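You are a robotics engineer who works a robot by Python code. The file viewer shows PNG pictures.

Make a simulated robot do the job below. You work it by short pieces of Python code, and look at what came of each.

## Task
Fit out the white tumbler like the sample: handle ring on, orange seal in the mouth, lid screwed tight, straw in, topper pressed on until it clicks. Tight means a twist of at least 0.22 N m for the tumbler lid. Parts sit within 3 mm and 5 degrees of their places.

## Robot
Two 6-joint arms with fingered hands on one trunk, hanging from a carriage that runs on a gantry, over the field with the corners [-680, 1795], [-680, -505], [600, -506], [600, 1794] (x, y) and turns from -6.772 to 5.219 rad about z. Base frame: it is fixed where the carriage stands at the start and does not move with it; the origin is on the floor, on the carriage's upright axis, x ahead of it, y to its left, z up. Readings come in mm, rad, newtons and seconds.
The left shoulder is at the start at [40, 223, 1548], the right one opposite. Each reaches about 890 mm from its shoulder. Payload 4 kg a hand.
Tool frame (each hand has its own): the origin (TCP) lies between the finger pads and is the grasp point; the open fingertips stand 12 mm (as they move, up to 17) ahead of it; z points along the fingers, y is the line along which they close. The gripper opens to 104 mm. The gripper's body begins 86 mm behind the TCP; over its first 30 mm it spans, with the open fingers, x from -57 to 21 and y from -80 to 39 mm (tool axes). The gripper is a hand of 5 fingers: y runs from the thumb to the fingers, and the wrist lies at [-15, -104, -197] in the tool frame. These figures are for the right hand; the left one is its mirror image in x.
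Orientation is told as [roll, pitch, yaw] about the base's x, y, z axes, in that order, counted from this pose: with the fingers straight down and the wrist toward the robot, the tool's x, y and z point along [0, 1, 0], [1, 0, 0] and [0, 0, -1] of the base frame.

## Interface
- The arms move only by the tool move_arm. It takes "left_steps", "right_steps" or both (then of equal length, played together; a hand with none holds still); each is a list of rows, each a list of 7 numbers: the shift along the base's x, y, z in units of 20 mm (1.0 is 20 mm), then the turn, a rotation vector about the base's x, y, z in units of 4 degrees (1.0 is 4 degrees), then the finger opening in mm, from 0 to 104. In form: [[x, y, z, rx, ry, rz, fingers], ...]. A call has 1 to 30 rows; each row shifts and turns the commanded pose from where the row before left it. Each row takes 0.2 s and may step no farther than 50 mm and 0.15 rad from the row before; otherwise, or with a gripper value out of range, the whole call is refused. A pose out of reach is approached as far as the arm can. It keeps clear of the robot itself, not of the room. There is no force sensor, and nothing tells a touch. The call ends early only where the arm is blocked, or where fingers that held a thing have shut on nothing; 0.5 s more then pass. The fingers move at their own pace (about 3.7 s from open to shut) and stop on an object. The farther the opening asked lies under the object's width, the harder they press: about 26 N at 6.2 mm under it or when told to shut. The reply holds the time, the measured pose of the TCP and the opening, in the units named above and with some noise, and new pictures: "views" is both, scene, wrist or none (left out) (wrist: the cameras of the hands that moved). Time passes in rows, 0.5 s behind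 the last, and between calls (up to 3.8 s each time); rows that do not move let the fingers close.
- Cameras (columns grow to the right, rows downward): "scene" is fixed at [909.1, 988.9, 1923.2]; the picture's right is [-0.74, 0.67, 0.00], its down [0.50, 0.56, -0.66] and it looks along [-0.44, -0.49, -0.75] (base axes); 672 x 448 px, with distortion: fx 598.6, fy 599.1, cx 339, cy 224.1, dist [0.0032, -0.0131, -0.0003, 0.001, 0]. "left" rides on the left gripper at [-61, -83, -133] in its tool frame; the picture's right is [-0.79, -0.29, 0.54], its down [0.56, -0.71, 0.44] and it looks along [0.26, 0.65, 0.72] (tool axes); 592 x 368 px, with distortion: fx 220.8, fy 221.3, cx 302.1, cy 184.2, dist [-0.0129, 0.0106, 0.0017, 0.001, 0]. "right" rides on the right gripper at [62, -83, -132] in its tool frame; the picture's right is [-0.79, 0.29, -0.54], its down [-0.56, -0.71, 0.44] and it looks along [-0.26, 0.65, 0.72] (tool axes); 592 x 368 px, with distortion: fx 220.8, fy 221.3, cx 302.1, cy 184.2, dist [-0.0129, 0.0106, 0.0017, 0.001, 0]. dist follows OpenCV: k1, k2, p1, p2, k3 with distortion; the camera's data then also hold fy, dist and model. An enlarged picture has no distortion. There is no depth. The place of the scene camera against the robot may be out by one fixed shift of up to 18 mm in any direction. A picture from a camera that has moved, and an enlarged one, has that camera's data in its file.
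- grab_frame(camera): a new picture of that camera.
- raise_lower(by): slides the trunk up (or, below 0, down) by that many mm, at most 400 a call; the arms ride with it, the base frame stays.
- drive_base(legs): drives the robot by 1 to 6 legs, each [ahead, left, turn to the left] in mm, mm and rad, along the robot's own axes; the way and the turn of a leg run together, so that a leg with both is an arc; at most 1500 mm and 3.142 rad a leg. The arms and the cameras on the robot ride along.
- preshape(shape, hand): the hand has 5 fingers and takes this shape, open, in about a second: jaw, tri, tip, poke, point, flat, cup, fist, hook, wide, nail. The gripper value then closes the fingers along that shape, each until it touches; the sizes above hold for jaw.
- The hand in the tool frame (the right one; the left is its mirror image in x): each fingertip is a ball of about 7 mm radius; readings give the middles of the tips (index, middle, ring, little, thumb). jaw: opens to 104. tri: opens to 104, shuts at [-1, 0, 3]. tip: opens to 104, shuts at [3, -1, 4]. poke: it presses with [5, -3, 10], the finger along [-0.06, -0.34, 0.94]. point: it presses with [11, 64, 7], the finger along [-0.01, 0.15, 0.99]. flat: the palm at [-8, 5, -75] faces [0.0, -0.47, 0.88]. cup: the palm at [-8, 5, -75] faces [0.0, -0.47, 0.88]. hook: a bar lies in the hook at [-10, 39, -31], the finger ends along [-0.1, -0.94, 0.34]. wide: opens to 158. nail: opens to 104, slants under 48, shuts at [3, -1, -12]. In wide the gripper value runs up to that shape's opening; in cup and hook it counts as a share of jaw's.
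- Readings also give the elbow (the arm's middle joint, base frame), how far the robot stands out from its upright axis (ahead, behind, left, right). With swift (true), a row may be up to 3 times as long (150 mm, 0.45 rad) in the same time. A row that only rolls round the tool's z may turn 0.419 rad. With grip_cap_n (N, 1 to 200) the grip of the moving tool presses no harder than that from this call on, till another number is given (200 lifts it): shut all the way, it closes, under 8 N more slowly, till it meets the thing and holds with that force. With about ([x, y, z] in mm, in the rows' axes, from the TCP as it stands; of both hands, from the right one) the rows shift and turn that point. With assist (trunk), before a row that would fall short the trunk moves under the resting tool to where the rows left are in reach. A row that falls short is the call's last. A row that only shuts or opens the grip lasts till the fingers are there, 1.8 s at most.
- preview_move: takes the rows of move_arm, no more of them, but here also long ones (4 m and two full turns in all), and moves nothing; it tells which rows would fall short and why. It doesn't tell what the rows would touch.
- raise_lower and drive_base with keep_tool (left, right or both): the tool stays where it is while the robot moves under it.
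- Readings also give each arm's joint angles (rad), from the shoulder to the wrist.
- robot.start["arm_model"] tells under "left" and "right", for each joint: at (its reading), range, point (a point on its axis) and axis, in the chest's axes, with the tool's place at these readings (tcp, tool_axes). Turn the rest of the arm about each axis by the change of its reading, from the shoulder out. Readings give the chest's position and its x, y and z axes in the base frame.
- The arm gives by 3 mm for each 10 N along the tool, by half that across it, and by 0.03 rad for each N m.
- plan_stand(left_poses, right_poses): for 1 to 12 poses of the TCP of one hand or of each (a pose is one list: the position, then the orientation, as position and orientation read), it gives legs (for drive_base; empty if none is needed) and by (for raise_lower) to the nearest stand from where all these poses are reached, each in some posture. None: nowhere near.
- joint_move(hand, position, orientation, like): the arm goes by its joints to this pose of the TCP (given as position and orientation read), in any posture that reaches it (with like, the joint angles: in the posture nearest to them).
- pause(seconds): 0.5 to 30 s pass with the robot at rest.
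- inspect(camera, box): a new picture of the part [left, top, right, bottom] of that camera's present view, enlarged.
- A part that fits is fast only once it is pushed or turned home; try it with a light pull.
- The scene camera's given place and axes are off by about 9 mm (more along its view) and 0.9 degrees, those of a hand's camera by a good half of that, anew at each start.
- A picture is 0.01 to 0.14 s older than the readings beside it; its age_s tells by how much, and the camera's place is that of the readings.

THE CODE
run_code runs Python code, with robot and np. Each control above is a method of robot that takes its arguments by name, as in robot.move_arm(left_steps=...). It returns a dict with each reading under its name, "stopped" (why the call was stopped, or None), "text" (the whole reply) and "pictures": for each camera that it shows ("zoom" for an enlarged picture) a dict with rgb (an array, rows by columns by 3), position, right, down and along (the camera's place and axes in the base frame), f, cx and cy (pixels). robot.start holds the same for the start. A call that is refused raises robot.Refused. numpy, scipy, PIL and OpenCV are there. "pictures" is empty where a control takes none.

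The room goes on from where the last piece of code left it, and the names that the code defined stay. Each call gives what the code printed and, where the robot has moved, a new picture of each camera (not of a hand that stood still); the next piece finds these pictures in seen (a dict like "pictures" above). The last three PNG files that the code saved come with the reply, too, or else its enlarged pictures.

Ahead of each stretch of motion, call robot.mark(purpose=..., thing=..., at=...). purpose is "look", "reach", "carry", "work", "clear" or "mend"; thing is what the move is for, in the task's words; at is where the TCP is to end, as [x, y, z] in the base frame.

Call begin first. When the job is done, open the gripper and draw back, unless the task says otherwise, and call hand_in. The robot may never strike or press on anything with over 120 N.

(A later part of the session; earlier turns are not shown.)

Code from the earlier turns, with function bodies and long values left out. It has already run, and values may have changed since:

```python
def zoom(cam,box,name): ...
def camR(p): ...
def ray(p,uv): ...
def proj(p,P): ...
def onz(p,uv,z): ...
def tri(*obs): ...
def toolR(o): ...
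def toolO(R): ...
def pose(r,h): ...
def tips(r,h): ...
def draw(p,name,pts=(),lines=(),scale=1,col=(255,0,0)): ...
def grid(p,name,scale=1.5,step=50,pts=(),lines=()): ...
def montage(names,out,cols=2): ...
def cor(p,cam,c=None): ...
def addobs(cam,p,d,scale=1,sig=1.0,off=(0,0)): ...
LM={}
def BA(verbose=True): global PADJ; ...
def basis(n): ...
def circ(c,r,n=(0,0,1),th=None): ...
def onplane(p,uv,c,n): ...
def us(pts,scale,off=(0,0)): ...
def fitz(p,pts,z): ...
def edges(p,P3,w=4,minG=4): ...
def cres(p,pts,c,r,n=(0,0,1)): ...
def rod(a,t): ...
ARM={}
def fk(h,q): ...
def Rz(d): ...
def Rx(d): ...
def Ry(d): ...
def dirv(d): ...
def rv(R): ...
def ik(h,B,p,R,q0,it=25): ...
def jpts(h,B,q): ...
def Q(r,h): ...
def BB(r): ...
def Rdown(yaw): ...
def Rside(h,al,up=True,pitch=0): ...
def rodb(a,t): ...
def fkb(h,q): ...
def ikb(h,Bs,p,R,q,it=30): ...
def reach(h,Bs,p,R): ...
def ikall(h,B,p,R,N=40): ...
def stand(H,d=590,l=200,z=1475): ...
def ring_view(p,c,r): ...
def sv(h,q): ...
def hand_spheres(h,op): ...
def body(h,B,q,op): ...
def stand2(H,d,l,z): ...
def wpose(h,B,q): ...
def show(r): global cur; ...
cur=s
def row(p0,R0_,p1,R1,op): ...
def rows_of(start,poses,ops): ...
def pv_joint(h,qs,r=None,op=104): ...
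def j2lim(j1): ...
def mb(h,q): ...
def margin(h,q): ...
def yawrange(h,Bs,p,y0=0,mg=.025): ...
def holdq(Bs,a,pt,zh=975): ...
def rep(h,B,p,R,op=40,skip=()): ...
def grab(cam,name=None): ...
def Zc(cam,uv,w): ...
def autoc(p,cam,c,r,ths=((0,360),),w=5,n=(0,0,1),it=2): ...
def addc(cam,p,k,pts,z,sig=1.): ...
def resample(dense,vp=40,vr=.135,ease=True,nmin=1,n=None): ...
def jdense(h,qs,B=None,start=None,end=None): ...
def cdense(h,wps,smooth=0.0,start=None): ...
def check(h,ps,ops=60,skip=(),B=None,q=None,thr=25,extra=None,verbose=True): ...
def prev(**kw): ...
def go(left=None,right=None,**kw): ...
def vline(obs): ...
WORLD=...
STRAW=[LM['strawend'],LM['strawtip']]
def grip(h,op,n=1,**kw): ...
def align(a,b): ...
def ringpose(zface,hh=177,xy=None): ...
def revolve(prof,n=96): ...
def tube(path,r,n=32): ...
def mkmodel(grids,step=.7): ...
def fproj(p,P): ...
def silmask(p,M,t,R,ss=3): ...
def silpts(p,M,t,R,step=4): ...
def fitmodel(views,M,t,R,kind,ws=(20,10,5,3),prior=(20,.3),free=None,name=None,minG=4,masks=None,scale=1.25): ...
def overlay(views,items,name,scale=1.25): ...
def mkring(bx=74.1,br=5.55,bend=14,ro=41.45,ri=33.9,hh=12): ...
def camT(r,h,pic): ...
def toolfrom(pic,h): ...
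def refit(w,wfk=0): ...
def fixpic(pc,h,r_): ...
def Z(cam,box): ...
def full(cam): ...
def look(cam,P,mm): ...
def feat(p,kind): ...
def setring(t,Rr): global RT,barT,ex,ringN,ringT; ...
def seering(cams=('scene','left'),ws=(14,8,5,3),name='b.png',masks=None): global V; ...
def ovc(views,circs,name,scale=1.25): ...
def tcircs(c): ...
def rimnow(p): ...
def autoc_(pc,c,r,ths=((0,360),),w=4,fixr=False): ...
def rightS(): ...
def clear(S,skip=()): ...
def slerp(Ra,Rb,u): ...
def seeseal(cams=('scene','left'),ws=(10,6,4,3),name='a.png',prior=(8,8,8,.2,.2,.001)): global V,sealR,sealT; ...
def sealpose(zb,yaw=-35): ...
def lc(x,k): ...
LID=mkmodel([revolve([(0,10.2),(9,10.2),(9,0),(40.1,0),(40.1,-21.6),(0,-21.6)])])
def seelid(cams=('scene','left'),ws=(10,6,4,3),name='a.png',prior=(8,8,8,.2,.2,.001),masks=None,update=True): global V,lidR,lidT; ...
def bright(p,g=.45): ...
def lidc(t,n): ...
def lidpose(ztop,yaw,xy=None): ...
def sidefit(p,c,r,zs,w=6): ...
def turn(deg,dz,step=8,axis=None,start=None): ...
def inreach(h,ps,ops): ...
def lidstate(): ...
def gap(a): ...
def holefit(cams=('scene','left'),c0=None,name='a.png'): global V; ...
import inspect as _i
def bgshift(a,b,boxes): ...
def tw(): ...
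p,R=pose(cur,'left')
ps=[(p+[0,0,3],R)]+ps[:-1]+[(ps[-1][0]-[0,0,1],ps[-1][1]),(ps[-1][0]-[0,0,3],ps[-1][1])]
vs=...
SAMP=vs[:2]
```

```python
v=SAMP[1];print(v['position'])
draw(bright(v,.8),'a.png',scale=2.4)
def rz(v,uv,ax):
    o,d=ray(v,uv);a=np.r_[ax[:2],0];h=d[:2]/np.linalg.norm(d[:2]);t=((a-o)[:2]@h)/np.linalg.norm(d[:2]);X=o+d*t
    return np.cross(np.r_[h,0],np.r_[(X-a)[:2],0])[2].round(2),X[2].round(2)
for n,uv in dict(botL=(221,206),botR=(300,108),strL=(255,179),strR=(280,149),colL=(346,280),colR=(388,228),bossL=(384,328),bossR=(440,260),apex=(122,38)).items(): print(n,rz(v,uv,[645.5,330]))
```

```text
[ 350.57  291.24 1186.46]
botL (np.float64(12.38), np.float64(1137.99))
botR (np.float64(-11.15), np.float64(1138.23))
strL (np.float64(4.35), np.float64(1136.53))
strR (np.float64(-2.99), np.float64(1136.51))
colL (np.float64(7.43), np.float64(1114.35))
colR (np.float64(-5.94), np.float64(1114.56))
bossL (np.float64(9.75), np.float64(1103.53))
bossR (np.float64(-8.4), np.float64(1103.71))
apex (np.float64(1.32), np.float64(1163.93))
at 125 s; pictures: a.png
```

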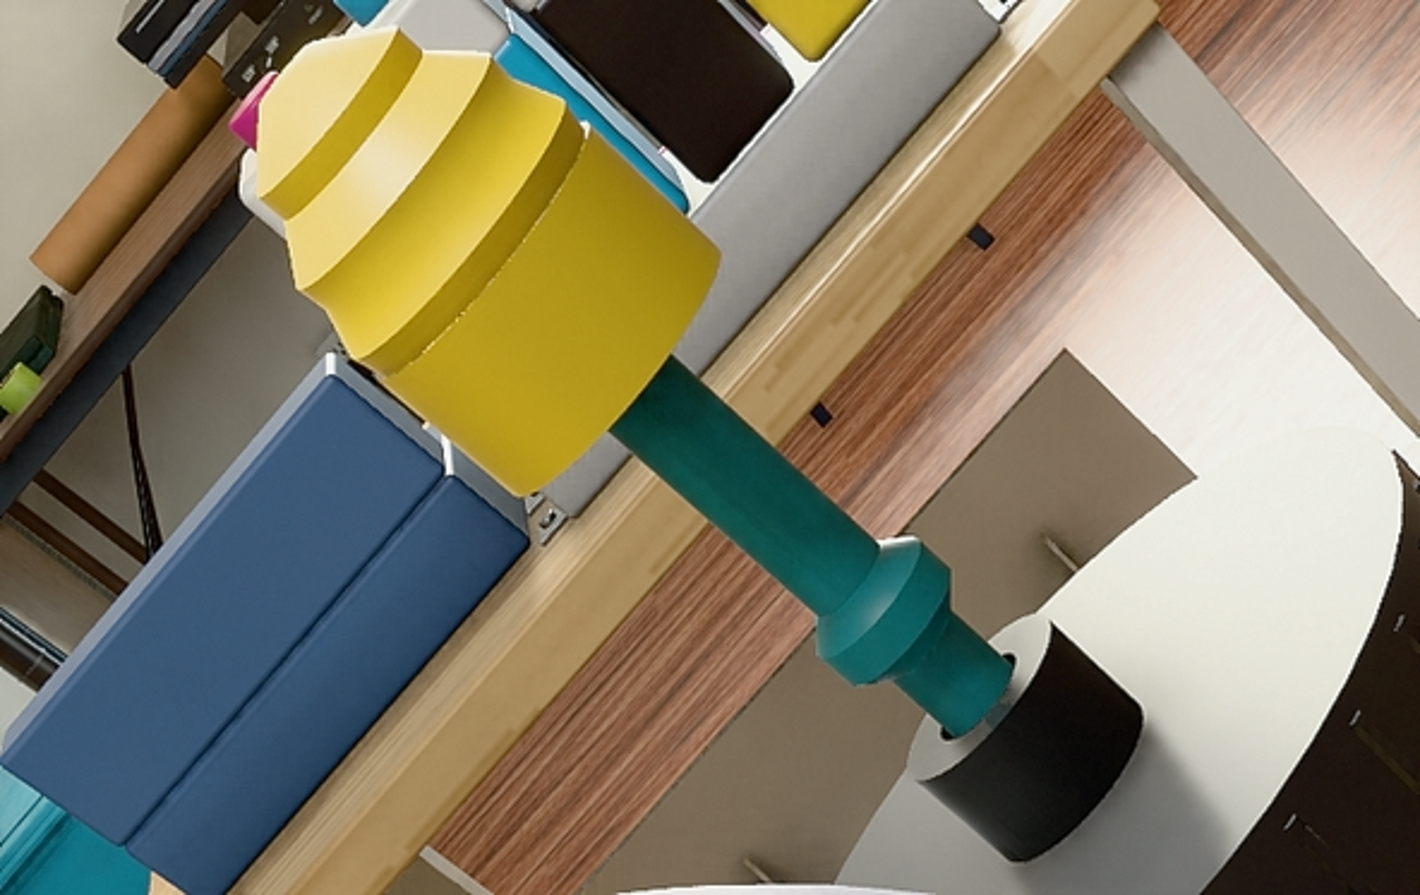

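View /workdir/runs/start0/a.png

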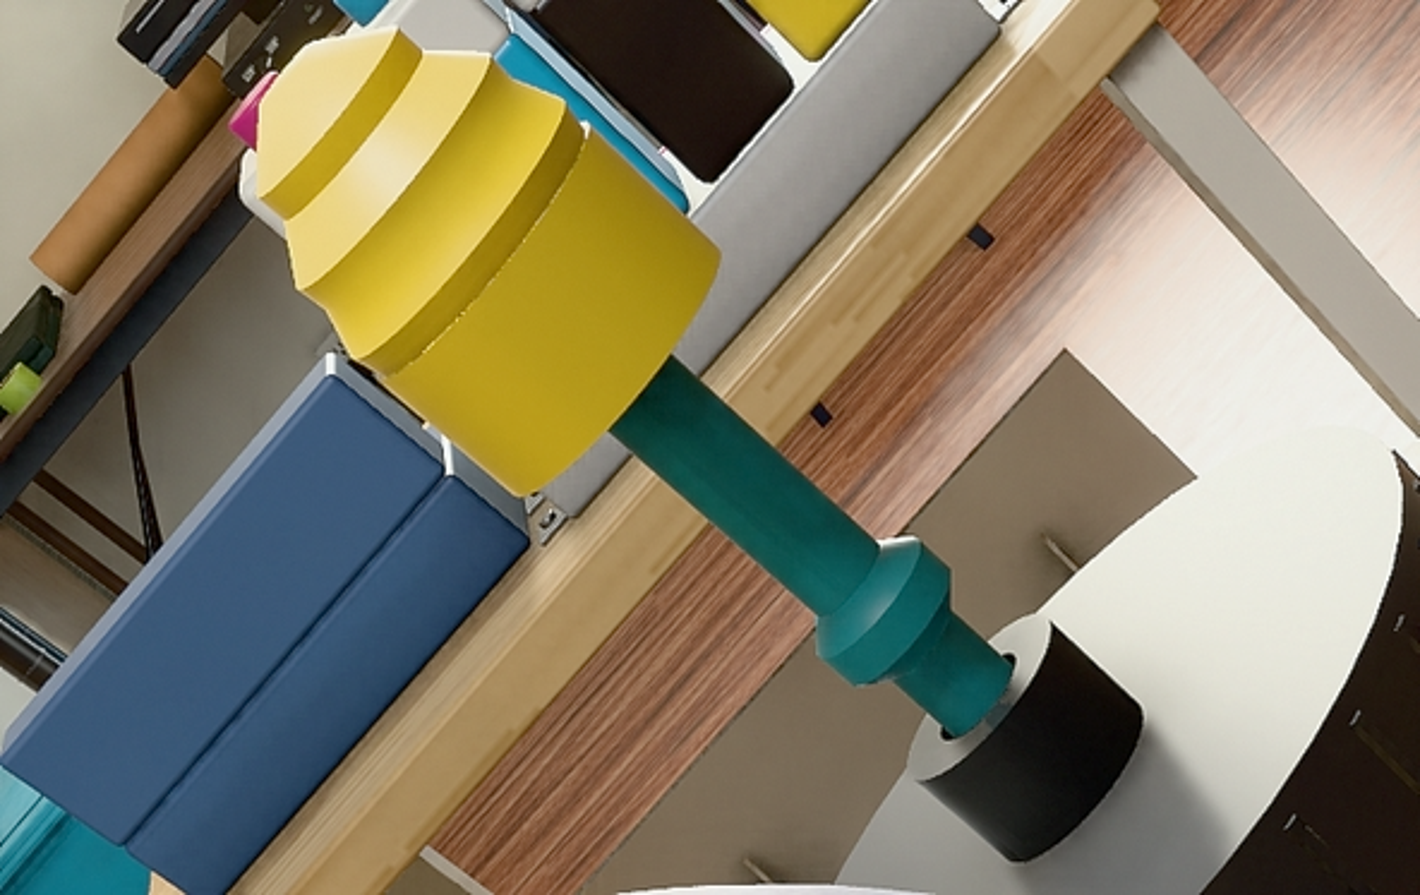

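```python
pairs=dict(bot=[(528,497),(721,256)],seam=[(377,372),(585,126)],s1=[(351,357),(564,99)],n1=[(327,310),(516,81)],s2=[(296,287),(490,54)],n2=[(283,222),(420,51)],s3=[(257,197),(395,27)],top=[(259,110),(312,46)],col_t=[(821,614),(878,543)],col_a=[(816,648),(915,537)],col_b=[(852,684),(951,570)],col_c=[(895,680),(951,610)],boss=[(912,772),(1047,617)],lid=[(1010,859),(1142,712)])
for n,pp in pairs.items():
    a,b=[rz(v,u,[645.5,330]) for u in us(pp,2.4)];print(n,'r',round((a[0]-b[0])/2,2),'c',round((a[0]+b[0])/2,2),'z',round((a[1]+b[1])/2,2))
print(ARM['left']['rg'])
```

```text
bot r 12.02 c 0.63 z 1138.22
seam r 12.12 c 0.72 z 1150.04
s1 r 12.5 c 0.74 z 1151.9
n1 r 11.0 c 0.73 z 1154.72
s2 r 11.16 c 0.76 z 1156.9
n2 r 7.99 c 0.93 z 1159.9
s3 r 7.94 c 0.84 z 1161.87
top r 2.99 c 0.97 z 1164.75
col_t r 3.76 c 0.55 z 1117.68
col_a r 6.18 c 0.53 z 1116.17
col_b r 6.33 c 0.66 z 1112.54
col_c r 3.78 c 0.57 z 1110.43
boss r 8.8 c 0.49 z 1104.8
lid r 8.7 c 0.75 z 1094.32
[[-1.15  2.97]
 [-0.4   2.57]
 [ 0.03  2.51]
 [-2.86  2.86]
 [-2.01  2.01]
 [-3.    3.  ]]
at 125 s; pictures: none, as the robot has not moved
```

```python
TOPP=[(0,0),(12,0),(12,12),(12.4,13.7),(10.9,16.5),(11.1,18.7),(7.9,21.7),(7.9,23.6),(2.9,26.3),(0,26.6)]
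TOP=mkmodel([revolve(TOPP)],step=.4)
WORLD['lid']=(448.3,335,40.5,1045,1067);WORLD['boss']=(448.3,335,9,1067,1077)
B0=BB(cur);u=LM['strawend']-LM['strawtip'];print(np.linalg.norm(u));u/=np.linalg.norm(u);saz=np.degrees(np.arctan2(u[1],u[0]));print(saz)
pg=LM['strawend']-u*18
sk=('straw','other')
for cz in (1282,1330,1380,1430,1500):
    B=B0[:3]+[cz];print('== chest',cz)
    for tl in (0,10,20,30):
        print(' pick',tl,rep('left',B,pg,rod(dirv(saz+90),np.radians(tl))@Rdown(saz+90),30,sk))
    print(' pick rev',rep('left',B,pg,Rdown(saz-90),30,sk))
```

```text
254.1492682880873
11.31369455000444
== chest 1282
 pick 0 [-0.1   0.3   2.07 -0.36 -1.91  1.38] sv 0.30 m 0.10 {'table': 8}
 pick 10 [-1.11  2.47  2.22  1.03 -1.04  2.99] sv -0.30 m 0.01 {'table': 7}
 pick 20 
 pick 30 
 pick rev [-0.08  1.09  1.79  1.73 -1.53 -1.48] sv 0.20 m 0.48 {'table': 8}
== chest 1330
 pick 0 [-0.14  0.26  1.96 -0.39 -1.76  1.43] sv 0.36 m 0.25 {'table': 8}
 pick 10 [-0.03  0.22  1.85 -0.46 -1.88  1.29] sv 0.40 m 0.13 {'table': 7}
 pick 20 [ 0.07  0.19  1.71 -0.54 -1.96  1.16] sv 0.44 m 0.05 {'table': 6}
 pick 30 
 pick rev [-0.05  0.94  1.69  1.58 -1.59 -1.56] sv 0.25 m 0.42 {'table': 8}
== chest 1380
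 pick 0 [-0.16  0.23  1.82 -0.42 -1.61  1.49] sv 0.42 m 0.40 {'table': 8}
 pick 10 [-0.05  0.19  1.71 -0.47 -1.73  1.36] sv 0.44 m 0.27 {'table': 7}
 pick 20 [ 0.05  0.17  1.58 -0.54 -1.83  1.24] sv 0.47 m 0.18 {'table': 6}
 pick 30 [ 0.14  0.15  1.42 -0.61 -1.9   1.15] sv 0.46 m 0.11 {'table': 5}
 pick rev [-0.    0.8   1.56  1.44 -1.62 -1.67] sv 0.29 m 0.38 {'table': 8}
== chest 1430
 pick 0 [-0.16  0.19  1.66 -0.46 -1.46  1.55] sv 0.45 m 0.39 {'table': 8}
 pick 10 [-0.05  0.17  1.55 -0.49 -1.59  1.43] sv 0.47 m 0.37 {'table': 7}
 pick 20 [ 0.05  0.15  1.42 -0.54 -1.69  1.32] sv 0.46 m 0.31 {'table': 6}
 pick 30 [ 0.15  0.13  1.25 -0.6  -1.77  1.24] sv 0.42 m 0.24 {'table': 5}
 pick rev [ 0.05  0.68  1.39  1.31 -1.63 -1.8 ] sv 0.29 m 0.38 {'table': 8}
== chest 1500
 pick 0 [-0.12  0.16  1.39 -0.51 -1.26  1.66] sv 0.43 m 0.36 {'table': 8}
 pick 10 [-0.01  0.14  1.28 -0.53 -1.39  1.54] sv 0.43 m 0.34 {'table': 7}
 pick 20 [ 0.1   0.12  1.14 -0.56 -1.49  1.45] sv 0.38 m 0.32 {'table': 6}
 pick 30 [ 0.22  0.11  0.93 -0.61 -1.56  1.39] sv 0.32 m 0.31 {'table': 5}
 pick rev [ 0.18  0.55  1.04  1.16 -1.57 -2.03] sv 0.23 m 0.44 {'table': 8}
at 125 s; pictures: none, as the robot has not moved
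```

```python
for cz in (1282,1380,1480):
    B=B0[:3]+[cz];print('== chest',cz)
    for tl in (0,15,30):
        for az in (-70,-50,-30,-10):
            print(' ins',tl,az,' | '.join(rep('left',B,[448.3,335,z],Rside('left',az,True,tl),10,sk) for z in (1330,1110)))
```

```text
== chest 1282
 ins 0 -70 [ 0.89  0.32  1.68  1.27 -1.18  1.13] sv 0.36 m 0.70 {} | [ 0.56  0.31  1.52  1.5  -0.99  0.63] sv 0.29 m 0.61 {'tum': -6, 'ring': 12, 'lid': -8, 'boss': -1}
 ins 0 -50 [ 0.78  0.15  1.92  0.69 -1.16  1.38] sv 0.39 m 0.51 {} | [ 0.38  0.16  1.8   0.92 -0.75  0.99] sv 0.30 m 0.38 {'tum': -6, 'ring': 12, 'lid': -8, 'boss': -1}
 ins 0 -30 [ 0.75 -0.15  1.99  0.08 -1.18  1.43] sv 0.41 m 0.21 {} | [ 0.3  -0.12  1.87  0.23 -0.63  1.27] sv 0.37 m 0.08 {'tum': -6, 'ring': 12, 'lid': -8, 'boss': -1}
 ins 0 -10  | 
 ins 15 -70 [ 1.01  0.28  1.64  1.12 -1.43  1.05] sv 0.41 m 0.58 {} | [ 0.61  0.28  1.59  1.22 -1.16  0.69] sv 0.35 m 0.60 {'tum': 0, 'lid': -6, 'boss': 1}
 ins 15 -50 [ 0.91  0.12  1.88  0.61 -1.45  1.27] sv 0.42 m 0.51 {} | [ 0.46  0.13  1.84  0.69 -1.02  1.01] sv 0.38 m 0.38 {'tum': 0, 'lid': -6, 'boss': 1}
 ins 15 -30 [ 0.88 -0.15  1.94  0.02 -1.47  1.31] sv 0.40 m 0.23 {} | [ 0.39 -0.14  1.91  0.09 -0.95  1.21] sv 0.43 m 0.08 {'tum': 0, 'lid': -6, 'boss': 1}
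 ins 15 -10  | 
 ins 30 -70 [ 1.13  0.21  1.58  0.93 -1.66  0.93] sv 0.42 m 0.34 {} | [ 0.68  0.22  1.63  0.96 -1.36  0.68] sv 0.41 m 0.56 {'tum': 8, 'lid': 2, 'boss': 5}
 ins 30 -50 [ 1.05  0.06  1.79  0.47 -1.7   1.12] sv 0.44 m 0.31 {} | [ 0.56  0.06  1.84  0.48 -1.29  0.94] sv 0.43 m 0.35 {'tum': 8, 'lid': 2, 'boss': 5}
 ins 30 -30 [ 1.03 -0.18  1.83 -0.08 -1.7   1.16] sv 0.42 m 0.22 {} | [ 0.5  -0.19  1.88 -0.06 -1.23  1.1 ] sv 0.43 m 0.09 {'tum': 8, 'lid': 2, 'boss': 5}
 ins 30 -10 [ 1.02 -0.39  1.74 -0.61 -1.58  1.27] sv 0.44 m 0.01 {} | 
== chest 1380
 ins 0 -70 [ 0.7   0.33  1.67  1.35 -1.08  0.94] sv 0.34 m 0.67 {} | [ 0.52  0.29  1.28  1.66 -0.98  0.29] sv 0.25 m 0.57 {'tum': -6, 'ring': 12, 'lid': -8, 'boss': -1}
 ins 0 -50 [ 0.57  0.15  1.92  0.75 -0.98  1.25] sv 0.37 m 0.45 {} | [ 0.31  0.17  1.61  1.19 -0.61  0.64] sv 0.22 m 0.37 {'tum': -6, 'ring': 12, 'lid': -8, 'boss': -1}
 ins 0 -30 [ 0.51 -0.15  1.99  0.12 -0.95  1.37] sv 0.42 m 0.13 {} | [ 0.21 -0.09  1.69  0.43 -0.38  1.08] sv 0.24 m 0.11 {'tum': -6, 'ring': 12, 'lid': -8, 'boss': -1}
 ins 0 -10  | [ 0.19 -0.15  1.42 -1.53 -0.2   2.95] sv 0.08 m 0.05 {'tum': -6, 'ring': 12, 'bar': 14, 'lid': -8, 'boss': -1}
 ins 15 -70 [ 0.8   0.3   1.67  1.15 -1.31  0.93] sv 0.39 m 0.66 {} | [ 0.53  0.26  1.42  1.31 -1.06  0.43] sv 0.30 m 0.55 {'tum': 0, 'lid': -6, 'boss': 1}
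 ins 15 -50 [ 0.68  0.13  1.91  0.63 -1.27  1.18] sv 0.41 m 0.47 {} | [ 0.35  0.12  1.69  0.8  -0.83  0.8 ] sv 0.33 m 0.34 {'tum': 0, 'lid': -6, 'boss': 1}
 ins 15 -30 [ 0.64 -0.16  1.98  0.04 -1.27  1.26] sv 0.41 m 0.17 {} | [ 0.26 -0.12  1.75  0.16 -0.67  1.15] sv 0.38 m 0.08 {'tum': 0, 'lid': -6, 'boss': 1}
 ins 15 -10  | 
 ins 30 -70 [ 0.9   0.23  1.66  0.94 -1.54  0.85] sv 0.44 m 0.47 {} | [ 0.56  0.21  1.51  0.99 -1.21  0.49] sv 0.37 m 0.50 {'tum': 8, 'lid': 2, 'boss': 5}
 ins 30 -50 [ 0.81  0.06  1.86  0.47 -1.55  1.05] sv 0.42 m 0.43 {} | [ 0.42  0.06  1.72  0.53 -1.07  0.81] sv 0.41 m 0.30 {'tum': 8, 'lid': 2, 'boss': 5}
 ins 30 -30 [ 0.77 -0.19  1.91 -0.08 -1.52  1.13] sv 0.41 m 0.17 {} | [ 0.35 -0.16  1.77 -0.02 -0.96  1.09] sv 0.43 m 0.05 {'tum': 8, 'lid': 2, 'boss': 5}
 ins 30 -10  | 
== chest 1480
 ins 0 -70 [ 0.57  0.32  1.56  1.46 -1.    0.69] sv 0.30 m 0.62 {} | [ 0.64  0.26  0.76  1.86 -1.06 -0.17] sv 0.13 m 0.58 {'tum': -6, 'ring': 12, 'lid': -8, 'boss': -1}
 ins 0 -50 [ 0.41  0.16  1.83  0.87 -0.79  1.04] sv 0.31 m 0.39 {} | [ 0.33  0.19  1.29  1.67 -0.58  0.1 ] sv 0.16 m 0.40 {'tum': -6, 'ring': 12, 'lid': -8, 'boss': -1}
 ins 0 -30 [ 0.33 -0.13  1.9   0.21 -0.69  1.29] sv 0.39 m 0.08 {} | [ 0.2  -0.02  1.47  1.04 -0.2   0.53] sv 0.10 m 0.18 {'tum': -6, 'ring': 12, 'lid': -8, 'boss': -1}
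 ins 0 -10  | [ 0.2  -0.01  1.16 -2.43 -0.28 -2.27] sv 0.16 m 0.19 {'tum': -6, 'ring': 12, 'bar': 14, 'lid': -8, 'boss': -1}
 ins 15 -70 [ 0.64  0.29  1.62  1.2  -1.18  0.74] sv 0.36 m 0.61 {} | [ 0.55  0.24  1.1   1.47 -1.    0.08] sv 0.22 m 0.53 {'tum': 0, 'lid': -6, 'boss': 1}
 ins 15 -50 [ 0.49  0.13  1.86  0.67 -1.07  1.05] sv 0.39 m 0.39 {} | [ 0.32  0.13  1.45  1.05 -0.66  0.48] sv 0.24 m 0.33 {'tum': 0, 'lid': -6, 'boss': 1}
 ins 15 -30 [ 0.43 -0.15  1.93  0.08 -1.01  1.22] sv 0.43 m 0.09 {} | [ 0.21 -0.09  1.52  0.3  -0.4   1.01] sv 0.24 m 0.11 {'tum': 0, 'lid': -6, 'boss': 1}
 ins 15 -10  | [ 0.19 -0.17  1.27 -1.32 -0.26  2.61] sv 0.09 m 0.03 {'tum': 0, 'lid': -6, 'boss': 1}
 ins 30 -70 [ 0.71  0.22  1.65  0.95 -1.39  0.71] sv 0.42 m 0.57 {} | [ 0.52  0.19  1.28  1.09 -1.06  0.23] sv 0.30 m 0.47 {'tum': 8, 'lid': 2, 'boss': 5}
 ins 30 -50 [ 0.6   0.06  1.85  0.48 -1.34  0.96] sv 0.43 m 0.37 {} | [ 0.35  0.06  1.52  0.63 -0.83  0.63] sv 0.34 m 0.27 {'tum': 8, 'lid': 2, 'boss': 5}
 ins 30 -30 [ 0.55 -0.19  1.9  -0.06 -1.29  1.1 ] sv 0.42 m 0.10 {} | [ 0.26 -0.13  1.56  0.02 -0.66  1.08] sv 0.35 m 0.07 {'tum': 8, 'lid': 2, 'boss': 5}
 ins 30 -10  |
at 125 s; pictures: none, as the robot has not moved
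```

```python
for cz in (1360,1400,1440):
    B=B0[:3]+[cz];print('== chest',cz)
    print(' straw+80',rep('left',B,pg+[0,0,80],Rdown(saz+90),30,sk))
    for yw in (-50,-35,-20,0,20,40):
        print(' top',yw,' | '.join(rep('left',B,p,Rdown(yw),30,sk+('topper',)) for p in ([222.9,321,875],[222.9,321,960],[448.3,335,1120])))
pr,Rr=pose(cur,'right')
for d in ([40,-80,0],[20,-100,0],[0,-110,0]):
    print(d,rep('right',B0,pr+d,Rr,98,sk))
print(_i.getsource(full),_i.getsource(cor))
```

```text
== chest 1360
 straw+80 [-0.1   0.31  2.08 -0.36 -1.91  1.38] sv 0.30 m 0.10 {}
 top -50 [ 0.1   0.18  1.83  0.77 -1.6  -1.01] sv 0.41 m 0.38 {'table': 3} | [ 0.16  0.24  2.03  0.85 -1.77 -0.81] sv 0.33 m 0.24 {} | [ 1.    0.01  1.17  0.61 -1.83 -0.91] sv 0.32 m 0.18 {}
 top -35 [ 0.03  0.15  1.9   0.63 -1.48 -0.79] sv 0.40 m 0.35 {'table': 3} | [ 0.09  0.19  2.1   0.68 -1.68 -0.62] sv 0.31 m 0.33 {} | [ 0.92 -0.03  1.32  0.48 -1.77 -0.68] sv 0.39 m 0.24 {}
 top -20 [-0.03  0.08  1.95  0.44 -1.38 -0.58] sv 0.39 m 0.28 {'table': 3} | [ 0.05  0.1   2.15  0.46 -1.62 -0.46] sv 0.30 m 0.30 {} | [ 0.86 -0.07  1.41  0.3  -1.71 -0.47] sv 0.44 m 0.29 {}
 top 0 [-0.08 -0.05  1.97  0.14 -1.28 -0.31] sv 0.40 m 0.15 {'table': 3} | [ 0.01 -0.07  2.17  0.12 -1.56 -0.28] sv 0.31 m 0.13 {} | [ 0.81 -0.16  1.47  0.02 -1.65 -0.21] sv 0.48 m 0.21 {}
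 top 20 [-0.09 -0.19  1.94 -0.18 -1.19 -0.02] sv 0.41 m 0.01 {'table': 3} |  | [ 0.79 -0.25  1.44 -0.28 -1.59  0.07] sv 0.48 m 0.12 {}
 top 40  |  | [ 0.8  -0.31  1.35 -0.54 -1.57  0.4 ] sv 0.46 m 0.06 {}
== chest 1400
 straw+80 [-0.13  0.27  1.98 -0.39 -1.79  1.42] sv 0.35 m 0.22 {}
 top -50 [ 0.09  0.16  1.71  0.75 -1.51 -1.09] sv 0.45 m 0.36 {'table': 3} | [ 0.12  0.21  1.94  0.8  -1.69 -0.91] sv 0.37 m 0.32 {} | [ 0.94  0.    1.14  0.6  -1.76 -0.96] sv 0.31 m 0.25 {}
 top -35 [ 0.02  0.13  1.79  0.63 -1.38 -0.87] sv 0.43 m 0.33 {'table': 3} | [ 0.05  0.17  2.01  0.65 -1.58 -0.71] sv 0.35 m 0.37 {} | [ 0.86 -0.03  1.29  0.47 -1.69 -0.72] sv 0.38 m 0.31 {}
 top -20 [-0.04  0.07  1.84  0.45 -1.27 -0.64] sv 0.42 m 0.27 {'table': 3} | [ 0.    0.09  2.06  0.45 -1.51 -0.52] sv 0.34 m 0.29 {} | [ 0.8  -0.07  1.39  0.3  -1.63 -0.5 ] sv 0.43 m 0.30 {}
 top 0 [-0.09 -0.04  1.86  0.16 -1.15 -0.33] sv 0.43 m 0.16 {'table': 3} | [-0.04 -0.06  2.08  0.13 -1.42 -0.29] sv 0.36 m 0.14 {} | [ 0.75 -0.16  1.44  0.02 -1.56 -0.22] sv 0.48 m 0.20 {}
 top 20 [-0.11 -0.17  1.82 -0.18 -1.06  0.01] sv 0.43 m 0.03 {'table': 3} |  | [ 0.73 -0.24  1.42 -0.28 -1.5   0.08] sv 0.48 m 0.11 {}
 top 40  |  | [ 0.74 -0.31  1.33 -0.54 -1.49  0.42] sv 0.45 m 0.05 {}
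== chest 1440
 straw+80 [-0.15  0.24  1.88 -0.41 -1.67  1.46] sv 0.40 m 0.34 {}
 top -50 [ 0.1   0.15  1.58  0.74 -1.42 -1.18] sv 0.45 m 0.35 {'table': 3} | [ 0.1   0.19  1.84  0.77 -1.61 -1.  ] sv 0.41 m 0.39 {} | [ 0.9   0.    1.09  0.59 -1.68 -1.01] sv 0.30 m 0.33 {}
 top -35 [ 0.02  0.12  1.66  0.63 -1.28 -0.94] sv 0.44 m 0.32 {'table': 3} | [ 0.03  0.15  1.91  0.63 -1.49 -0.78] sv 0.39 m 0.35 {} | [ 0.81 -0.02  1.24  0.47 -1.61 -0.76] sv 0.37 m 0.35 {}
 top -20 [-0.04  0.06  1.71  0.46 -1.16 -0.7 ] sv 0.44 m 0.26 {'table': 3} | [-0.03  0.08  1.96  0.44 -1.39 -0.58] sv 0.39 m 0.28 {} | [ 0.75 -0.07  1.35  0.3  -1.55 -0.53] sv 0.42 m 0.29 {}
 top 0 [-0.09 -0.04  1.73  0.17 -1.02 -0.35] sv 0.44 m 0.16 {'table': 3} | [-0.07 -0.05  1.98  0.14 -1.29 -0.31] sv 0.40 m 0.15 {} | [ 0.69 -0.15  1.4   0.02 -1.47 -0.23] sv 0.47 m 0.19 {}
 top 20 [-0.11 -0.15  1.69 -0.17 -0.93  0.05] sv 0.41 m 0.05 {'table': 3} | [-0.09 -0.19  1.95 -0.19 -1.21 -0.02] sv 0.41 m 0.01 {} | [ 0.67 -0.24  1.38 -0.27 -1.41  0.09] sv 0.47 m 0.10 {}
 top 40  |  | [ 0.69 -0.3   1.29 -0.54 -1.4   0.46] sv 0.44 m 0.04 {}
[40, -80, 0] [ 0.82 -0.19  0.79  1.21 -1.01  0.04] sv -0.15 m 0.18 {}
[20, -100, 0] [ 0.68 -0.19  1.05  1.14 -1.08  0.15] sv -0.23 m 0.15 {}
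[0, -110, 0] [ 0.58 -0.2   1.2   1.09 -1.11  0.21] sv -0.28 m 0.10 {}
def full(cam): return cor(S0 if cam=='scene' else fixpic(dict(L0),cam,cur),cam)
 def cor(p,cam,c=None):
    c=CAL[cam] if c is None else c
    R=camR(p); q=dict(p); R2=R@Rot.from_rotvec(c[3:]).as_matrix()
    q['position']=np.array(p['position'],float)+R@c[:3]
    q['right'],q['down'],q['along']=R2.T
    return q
at 125 s; pictures: none, as the robot has not moved
```

```python
pl=pose(cur,'left')
psr=resample(cdense('right',[(pr+[42,-78,0],Rr)]),n=6)
check('right',psr,100,skip=('other',),thr=20)
robot.mark(purpose='clear',thing='lid',at=[447,335,1168])
r=go(left=([pl]*6,94),right=(psr,100));print(r['left_fingertips'])
vs=[look('right',[448,335,1050],140),look('scene',[448,335,970],330)]
for k,v in enumerate(vs): draw(bright(v,.6),f'_o{k}.png')
montage([f'_o{k}.png' for k in range(2)],'a.png')
```

```text
0 [453. 327. 971.] [ 0.84 -0.32  0.7   1.14 -0.89  0.01] e0.000 dq0.03 sv-0.12 m0.06 {'tum': 11}
1 [461. 312. 971.] [ 0.84 -0.29  0.73  1.15 -0.92  0.02] e0.000 dq0.03 sv-0.13 m0.08 {'tum': 14}
2 [470. 296. 971.] [ 0.83 -0.26  0.75  1.17 -0.95  0.03] e0.000 dq0.03 sv-0.13 m0.11 {}
3 [478. 281. 971.] [ 0.83 -0.24  0.76  1.19 -0.97  0.03] e0.000 dq0.03 sv-0.14 m0.14 {}
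4 [486. 265. 971.] [ 0.84 -0.21  0.76  1.21 -0.99  0.02] e0.000 dq0.03 sv-0.14 m0.17 {}
5 [491. 257. 971.] [ 0.84 -0.19  0.76  1.22 -1.    0.02] e0.000 dq0.02 sv-0.14 m0.19 {}
stopped: None t 127.0 base [-136.8  -25.5   16.9 1282.4]
left [447.8, 334.1, 1061.0] [-0.005, -0.001, -0.17] open 96.1 [ 0.86 -0.12  1.46  0.16 -1.72 -0.33]
right [492.7, 257.4, 970.7] [1.36, 0.0, 0.507] open 97.8 [ 0.85 -0.18  0.73  1.24 -1.    0.  ]
 err left [ 0.6 -0.4  1. ] [0.02 0.11 0.  ]
 err right [ 2.1  0.2 -0.2] [0.13 0.01 0.06]
[[-9.7, 50.1, 6.4], [9.9, 54.2, 4.0], [31.2, 54.1, -0.2], [53.2, 47.5, -15.0], [-0.2, -55.1, 3.0]]
at 127 s; pictures: scene, right, left, a.png
```

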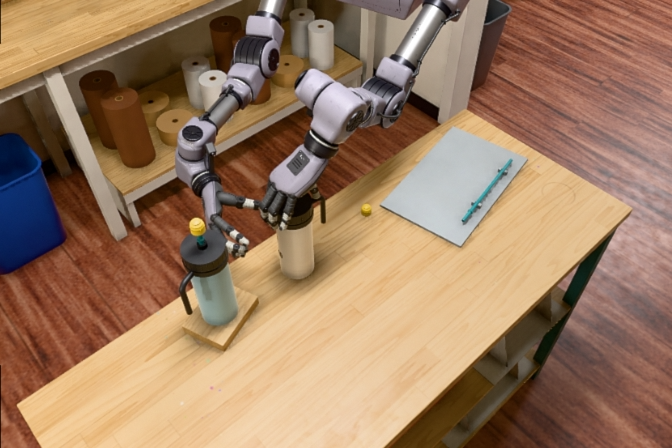

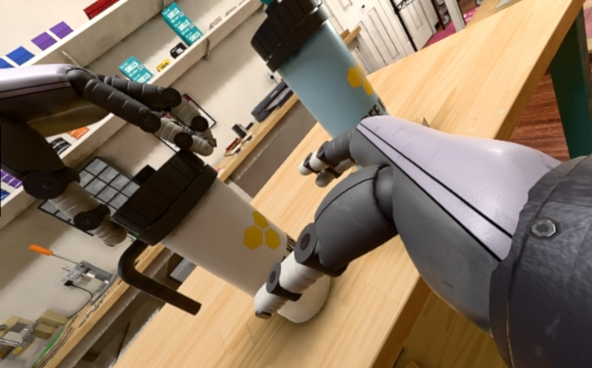

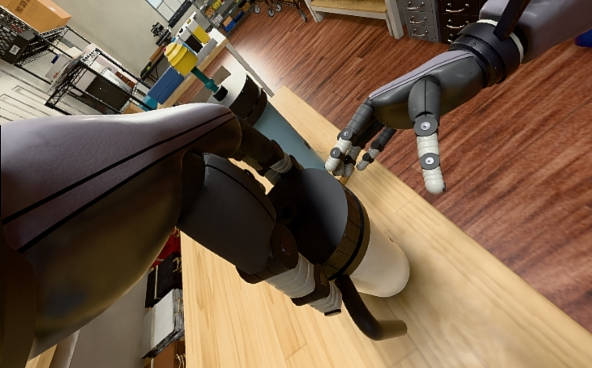

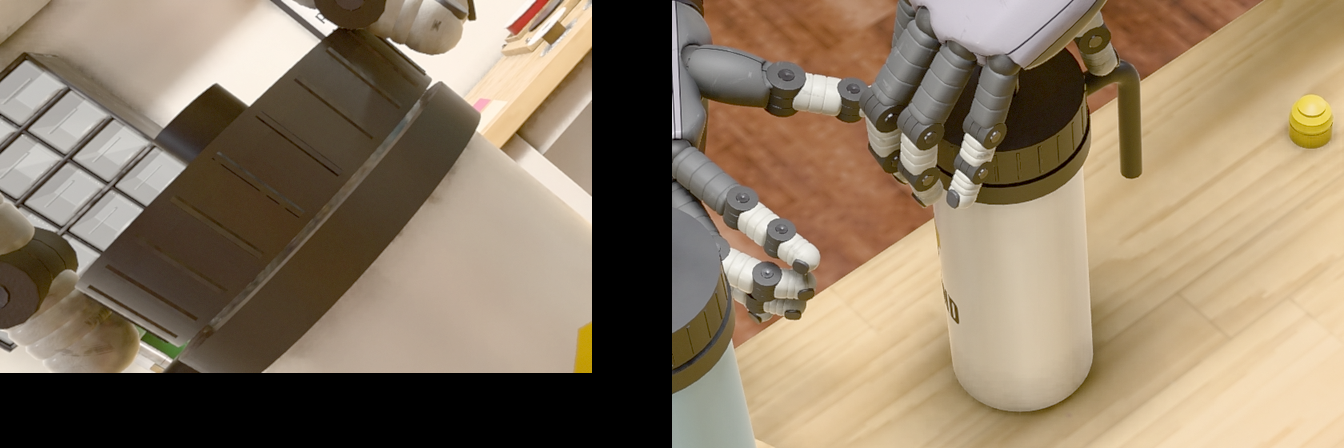

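```python
r=robot.raise_lower(by=108);show(r)
robot.mark(purpose='reach',thing='straw',at=[float(x) for x in (LM['strawend']-u*15+[0,0,3]).round()])
r=robot.preshape(shape='tri',hand='left');show(r);print(r['left_fingertips'])
vs=[look('scene',[448,335,1062],120),look('right',[448,335,1062],140),look('left',[448,335,1062],140)]
print([g.shape for g in LID['g']],[ (np.round(np.linalg.norm(G[:,0,:2],axis=1),1),np.round(G[:,0,2],1)) for G in LID['g']])
for k,v in enumerate(vs): draw(bright(v,.6),f'_o{k}.png')
montage([f'_o{k}.png' for k in range(3)],'a.png');VL=vs
```

```text
stopped: None t 128.9 base [-136.9  -26.2   16.9 1390.3]
left [447.3, 334.9, 1166.4] [-0.005, -0.001, -0.17] open 96.1 [ 0.86 -0.12  1.46  0.16 -1.72 -0.33]
right [490.9, 256.5, 1077.7] [1.358, 0.0, 0.506] open 97.8 [ 0.85 -0.19  0.73  1.23 -1.    0.01]
stopped: None t 129.8 base [-136.7  -26.2   16.9 1390.4]
left [447.5, 334.2, 1168.7] [-0.005, -0.001, -0.17] open 101.7 [ 0.86 -0.12  1.46  0.16 -1.72 -0.32]
right [491.2, 258.3, 1079.4] [1.358, 0.0, 0.506] open 97.8 [ 0.85 -0.19  0.74  1.23 -1.    0.01]
[[-10.5, 57.8, 2.6], [10.7, 59.0, 3.9], [26.4, -8.0, -51.0], [41.4, -9.9, -57.6], [-0.6, -58.8, 2.2]]
[(6, 97, 3)] [(array([ 0. ,  9. ,  9. , 40.1, 40.1,  0. ]), array([ 10.2,  10.2,   0. ,   0. , -21.6, -21.6]))]
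at 130 s; pictures: scene, right, left, a.png
```

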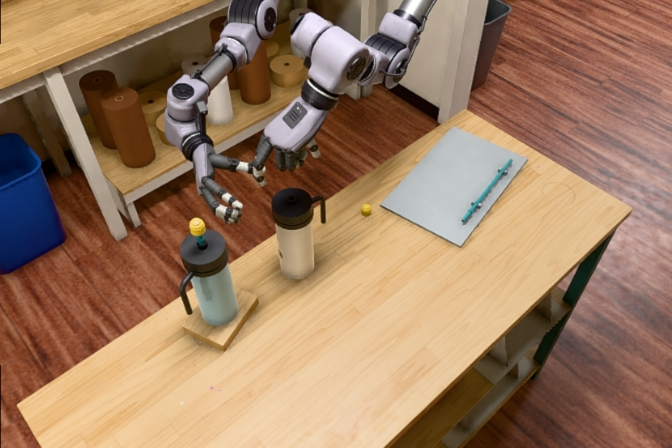

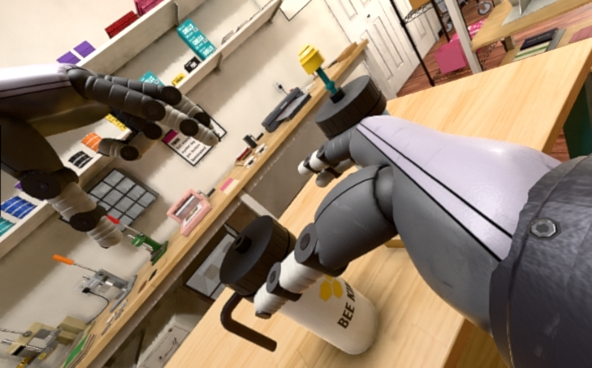

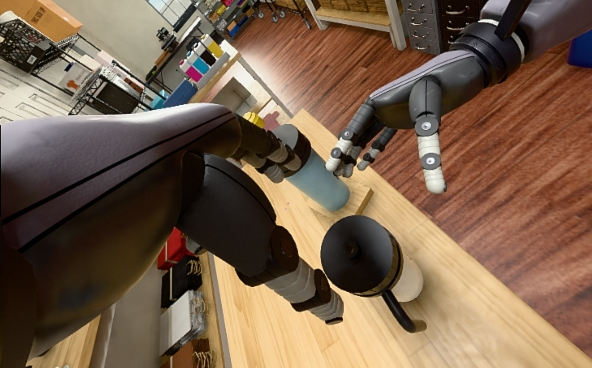

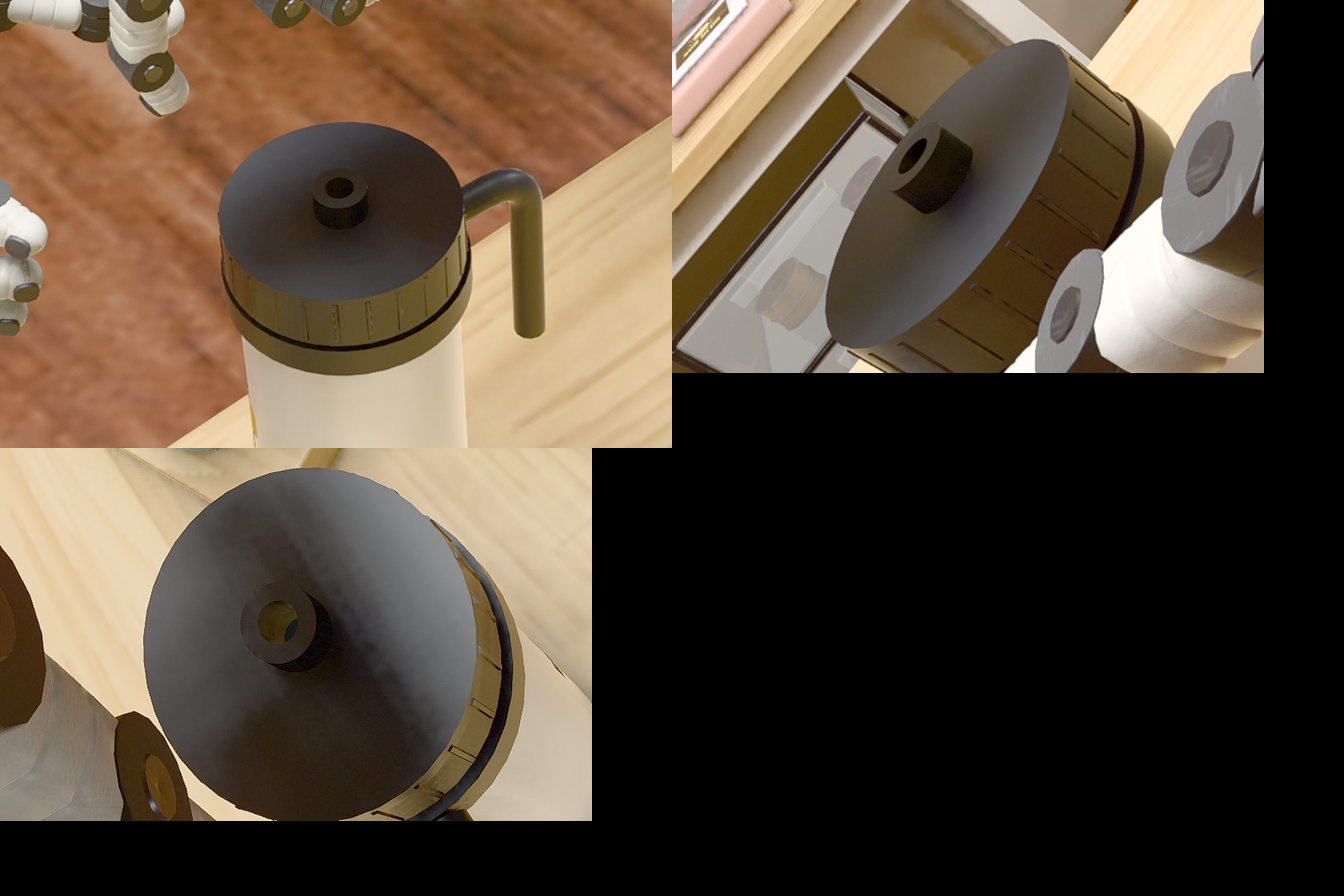

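```python
HOLE,e=tri((VL[0],(339.5,187)),(VL[1],(241,155)),(VL[2],(278,173)));print(HOLE,e)
B=BB(cur);pg=LM['strawend']-u*15;Rg=Rdown(saz+90)
q1,n=ik('left',B,pg+[0,0,40],Rg,[-.16,.23,1.85,-.42,-1.65,1.47]);print(q1,n)
q0=Q(cur,'left');qm=(q0+q1)/2;print(wpose('left',B,qm)[0])
pm,Rm=wpose('left',B,qm)
D=jdense('left',[q1]);ps=resample(D,vp=42,vr=.14);ps[-1]=(pg+[0,0,40],Rg)
ops=np.maximum(np.linspace(95,-10,len(ps)),26)
check('left',ps,np.linspace(100,26,len(ps)),thr=40);print(inreach('left',ps,ops))
```

```text
[ 446.55  333.76 1078.52] [0.5, 0.3, 0.5]
[-0.14  0.25  1.89 -0.4  -1.7   1.45] 2.077970770557118e-06
[274.41 427.64 983.5 ]
0 [ 439.  340. 1155.] [ 0.83 -0.1   1.47  0.15 -1.72 -0.27] e0.000 dq0.05 sv0.47 m0.27 {}
1 [ 422.  353. 1130.] [ 0.77 -0.08  1.5   0.12 -1.72 -0.17] e0.000 dq0.10 sv0.48 m0.28 {}
2 [ 404.  365. 1104.] [ 0.71 -0.06  1.52  0.09 -1.71 -0.07] e0.000 dq0.10 sv0.49 m0.29 {'tum': 25, 'lid': 19, 'boss': 19}
3 [ 384.  376. 1080.] [ 0.65 -0.04  1.55  0.05 -1.71  0.04] e0.000 dq0.11 sv0.49 m0.29 {'tum': 4, 'ring': 20, 'lid': -1, 'boss': 29}
4 [ 363.  388. 1057.] [ 0.59 -0.02  1.58  0.02 -1.71  0.15] e0.000 dq0.11 sv0.48 m0.29 {'tum': 27, 'ring': 23, 'arm': 40, 'lid': 24}
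5 [ 340.  399. 1035.] [ 0.53  0.    1.6  -0.02 -1.71  0.26] e0.000 dq0.11 sv0.48 m0.29 {}
6 [ 317.  410. 1015.] [ 0.47  0.03  1.63 -0.06 -1.71  0.37] e0.000 dq0.11 sv0.47 m0.28 {}
7 [292. 421. 996.] [ 0.4   0.05  1.66 -0.09 -1.71  0.49] e0.000 dq0.11 sv0.46 m0.28 {}
8 [265. 432. 978.] [ 0.34  0.07  1.69 -0.13 -1.71  0.6 ] e0.000 dq0.12 sv0.45 m0.28 {}
9 [238. 443. 962.] [ 0.27  0.1   1.72 -0.17 -1.7   0.72] e0.000 dq0.12 sv0.44 m0.30 {}
10 [210. 453. 949.] [ 0.2   0.12  1.75 -0.21 -1.7   0.85] e0.000 dq0.12 sv0.43 m0.30 {}
11 [181. 464. 937.] [ 0.13  0.15  1.78 -0.25 -1.7   0.97] e0.000 dq0.13 sv0.42 m0.31 {}
12 [151. 475. 929.] [ 0.05  0.18  1.81 -0.29 -1.7   1.1 ] e0.000 dq0.13 sv0.41 m0.31 {}
13 [120. 485. 923.] [-0.02  0.2   1.84 -0.34 -1.7   1.24] e0.000 dq0.14 sv0.40 m0.31 {'straw': 29}
14 [ 89. 495. 920.] [-0.1   0.23  1.88 -0.38 -1.7   1.38] e0.000 dq0.14 sv0.39 m0.31 {'straw': 25}
15 [ 74. 500. 920.] [-0.14  0.25  1.89 -0.4  -1.7   1.45] e0.000 dq0.07 sv0.39 m0.31 {'straw': 27}
every row is in reach
True
at 130 s; pictures: scene
```

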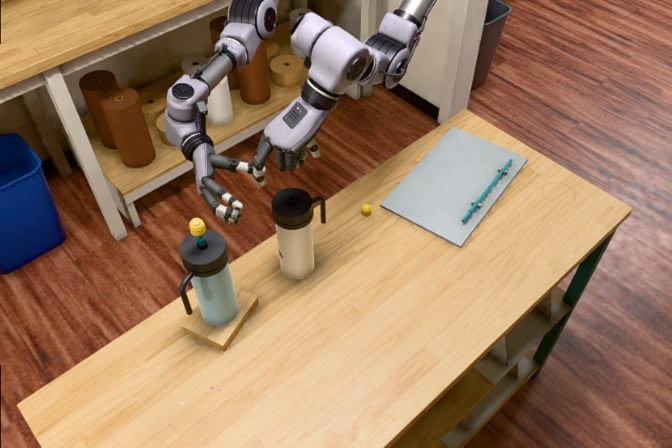

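```python
WORLD['lid']=(446.6,333.8,40.5,1045,1068);WORLD['boss']=(446.6,333.8,9,1067,1078.5);WORLD['tum']=(446.6,333.8,37.5,860,1060);WORLD['ring']=(446.6,333.8,41.5,1031,1043)
D=cdense('left',[([330,392,1135],Rdown(22)),([120,482,985],Rdown(86)),(pg+[0,0,38],Rg)],smooth=70)
ps=resample(D,vp=42,vr=.14)
check('left',ps,np.maximum(np.linspace(100,12,len(ps)),26),thr=40)
if inreach('left',ps,26):
    r=go(left=(ps,26));print(r['left_fingertips'])
    vs=[look('left',pg-u*15,130),look('scene',pg-u*15+[0,0,15],120),look('left',LM['strawtip']+u*30,130),look('scene',LM['strawtip']+u*30,120)]
    for k,v in enumerate(vs): draw(bright(v,.8),f'_o{k}.png')
    montage([f'_o{k}.png' for k in range(4)],'a.png')
```

```text
0 [ 433.  341. 1164.] [ 0.81 -0.11  1.53  0.13 -1.73 -0.28] e0.000 dq0.07 sv0.49 m0.26 {}
1 [ 403.  356. 1156.] [ 0.73 -0.1   1.66  0.06 -1.76 -0.18] e0.000 dq0.13 sv0.46 m0.25 {}
2 [ 374.  370. 1147.] [ 0.65 -0.09  1.77 -0.01 -1.78 -0.1 ] e0.000 dq0.11 sv0.42 m0.23 {}
3 [ 345.  384. 1136.] [ 0.58 -0.07  1.85 -0.08 -1.78 -0.01] e0.000 dq0.09 sv0.40 m0.22 {}
4 [ 318.  397. 1123.] [ 0.5  -0.05  1.92 -0.15 -1.78  0.09] e0.000 dq0.09 sv0.38 m0.22 {}
5 [ 291.  409. 1107.] [ 0.42 -0.04  1.98 -0.22 -1.77  0.19] e0.000 dq0.10 sv0.37 m0.20 {}
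6 [ 264.  420. 1088.] [ 0.35 -0.02  2.01 -0.28 -1.75  0.3 ] e0.000 dq0.11 sv0.36 m0.20 {}
7 [ 238.  431. 1070.] [ 0.27  0.01  2.04 -0.33 -1.73  0.43] e0.000 dq0.12 sv0.35 m0.21 {}
8 [ 212.  442. 1051.] [ 0.19  0.04  2.05 -0.37 -1.72  0.56] e0.000 dq0.14 sv0.35 m0.24 {}
9 [ 186.  454. 1032.] [ 0.12  0.08  2.06 -0.4  -1.72  0.71] e0.000 dq0.15 sv0.35 m0.28 {}
10 [ 160.  465. 1013.] [ 0.06  0.12  2.05 -0.42 -1.72  0.86] e0.000 dq0.15 sv0.35 m0.29 {}
11 [134. 476. 991.] [-0.01  0.16  2.03 -0.43 -1.72  1.03] e0.000 dq0.16 sv0.35 m0.28 {}
12 [109. 486. 966.] [-0.07  0.2   1.99 -0.42 -1.72  1.2 ] e0.000 dq0.17 sv0.36 m0.29 {}
13 [ 85. 496. 934.] [-0.12  0.23  1.93 -0.41 -1.7   1.37] e0.000 dq0.17 sv0.38 m0.30 {'straw': 39}
14 [ 74. 500. 918.] [-0.14  0.24  1.89 -0.41 -1.69  1.45] e0.000 dq0.08 sv0.39 m0.32 {'straw': 25}
every row is in reach
stopped: None t 133.3 base [-136.7  -26.2   16.9 1390.4]
left [72.7, 502.3, 919.0] [-0.004, -0.001, 1.765] open 24.4 [-0.14  0.25  1.89 -0.41 -1.69  1.45]
right [491.4, 258.2, 1079.6] [1.358, 0.0, 0.506] open 97.8 [ 0.85 -0.19  0.74  1.23 -1.    0.01]
 err left [-1.02  2.19  1.31] [ 0.1  -0.21 -0.19]
[[-7.4, 20.7, 5.0], [10.2, 20.1, 4.0], [25.8, -6.6, -54.5], [43.1, -9.7, -62.0], [-0.6, -20.9, 3.0]]
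at 133 s; pictures: scene, left, a.png
```

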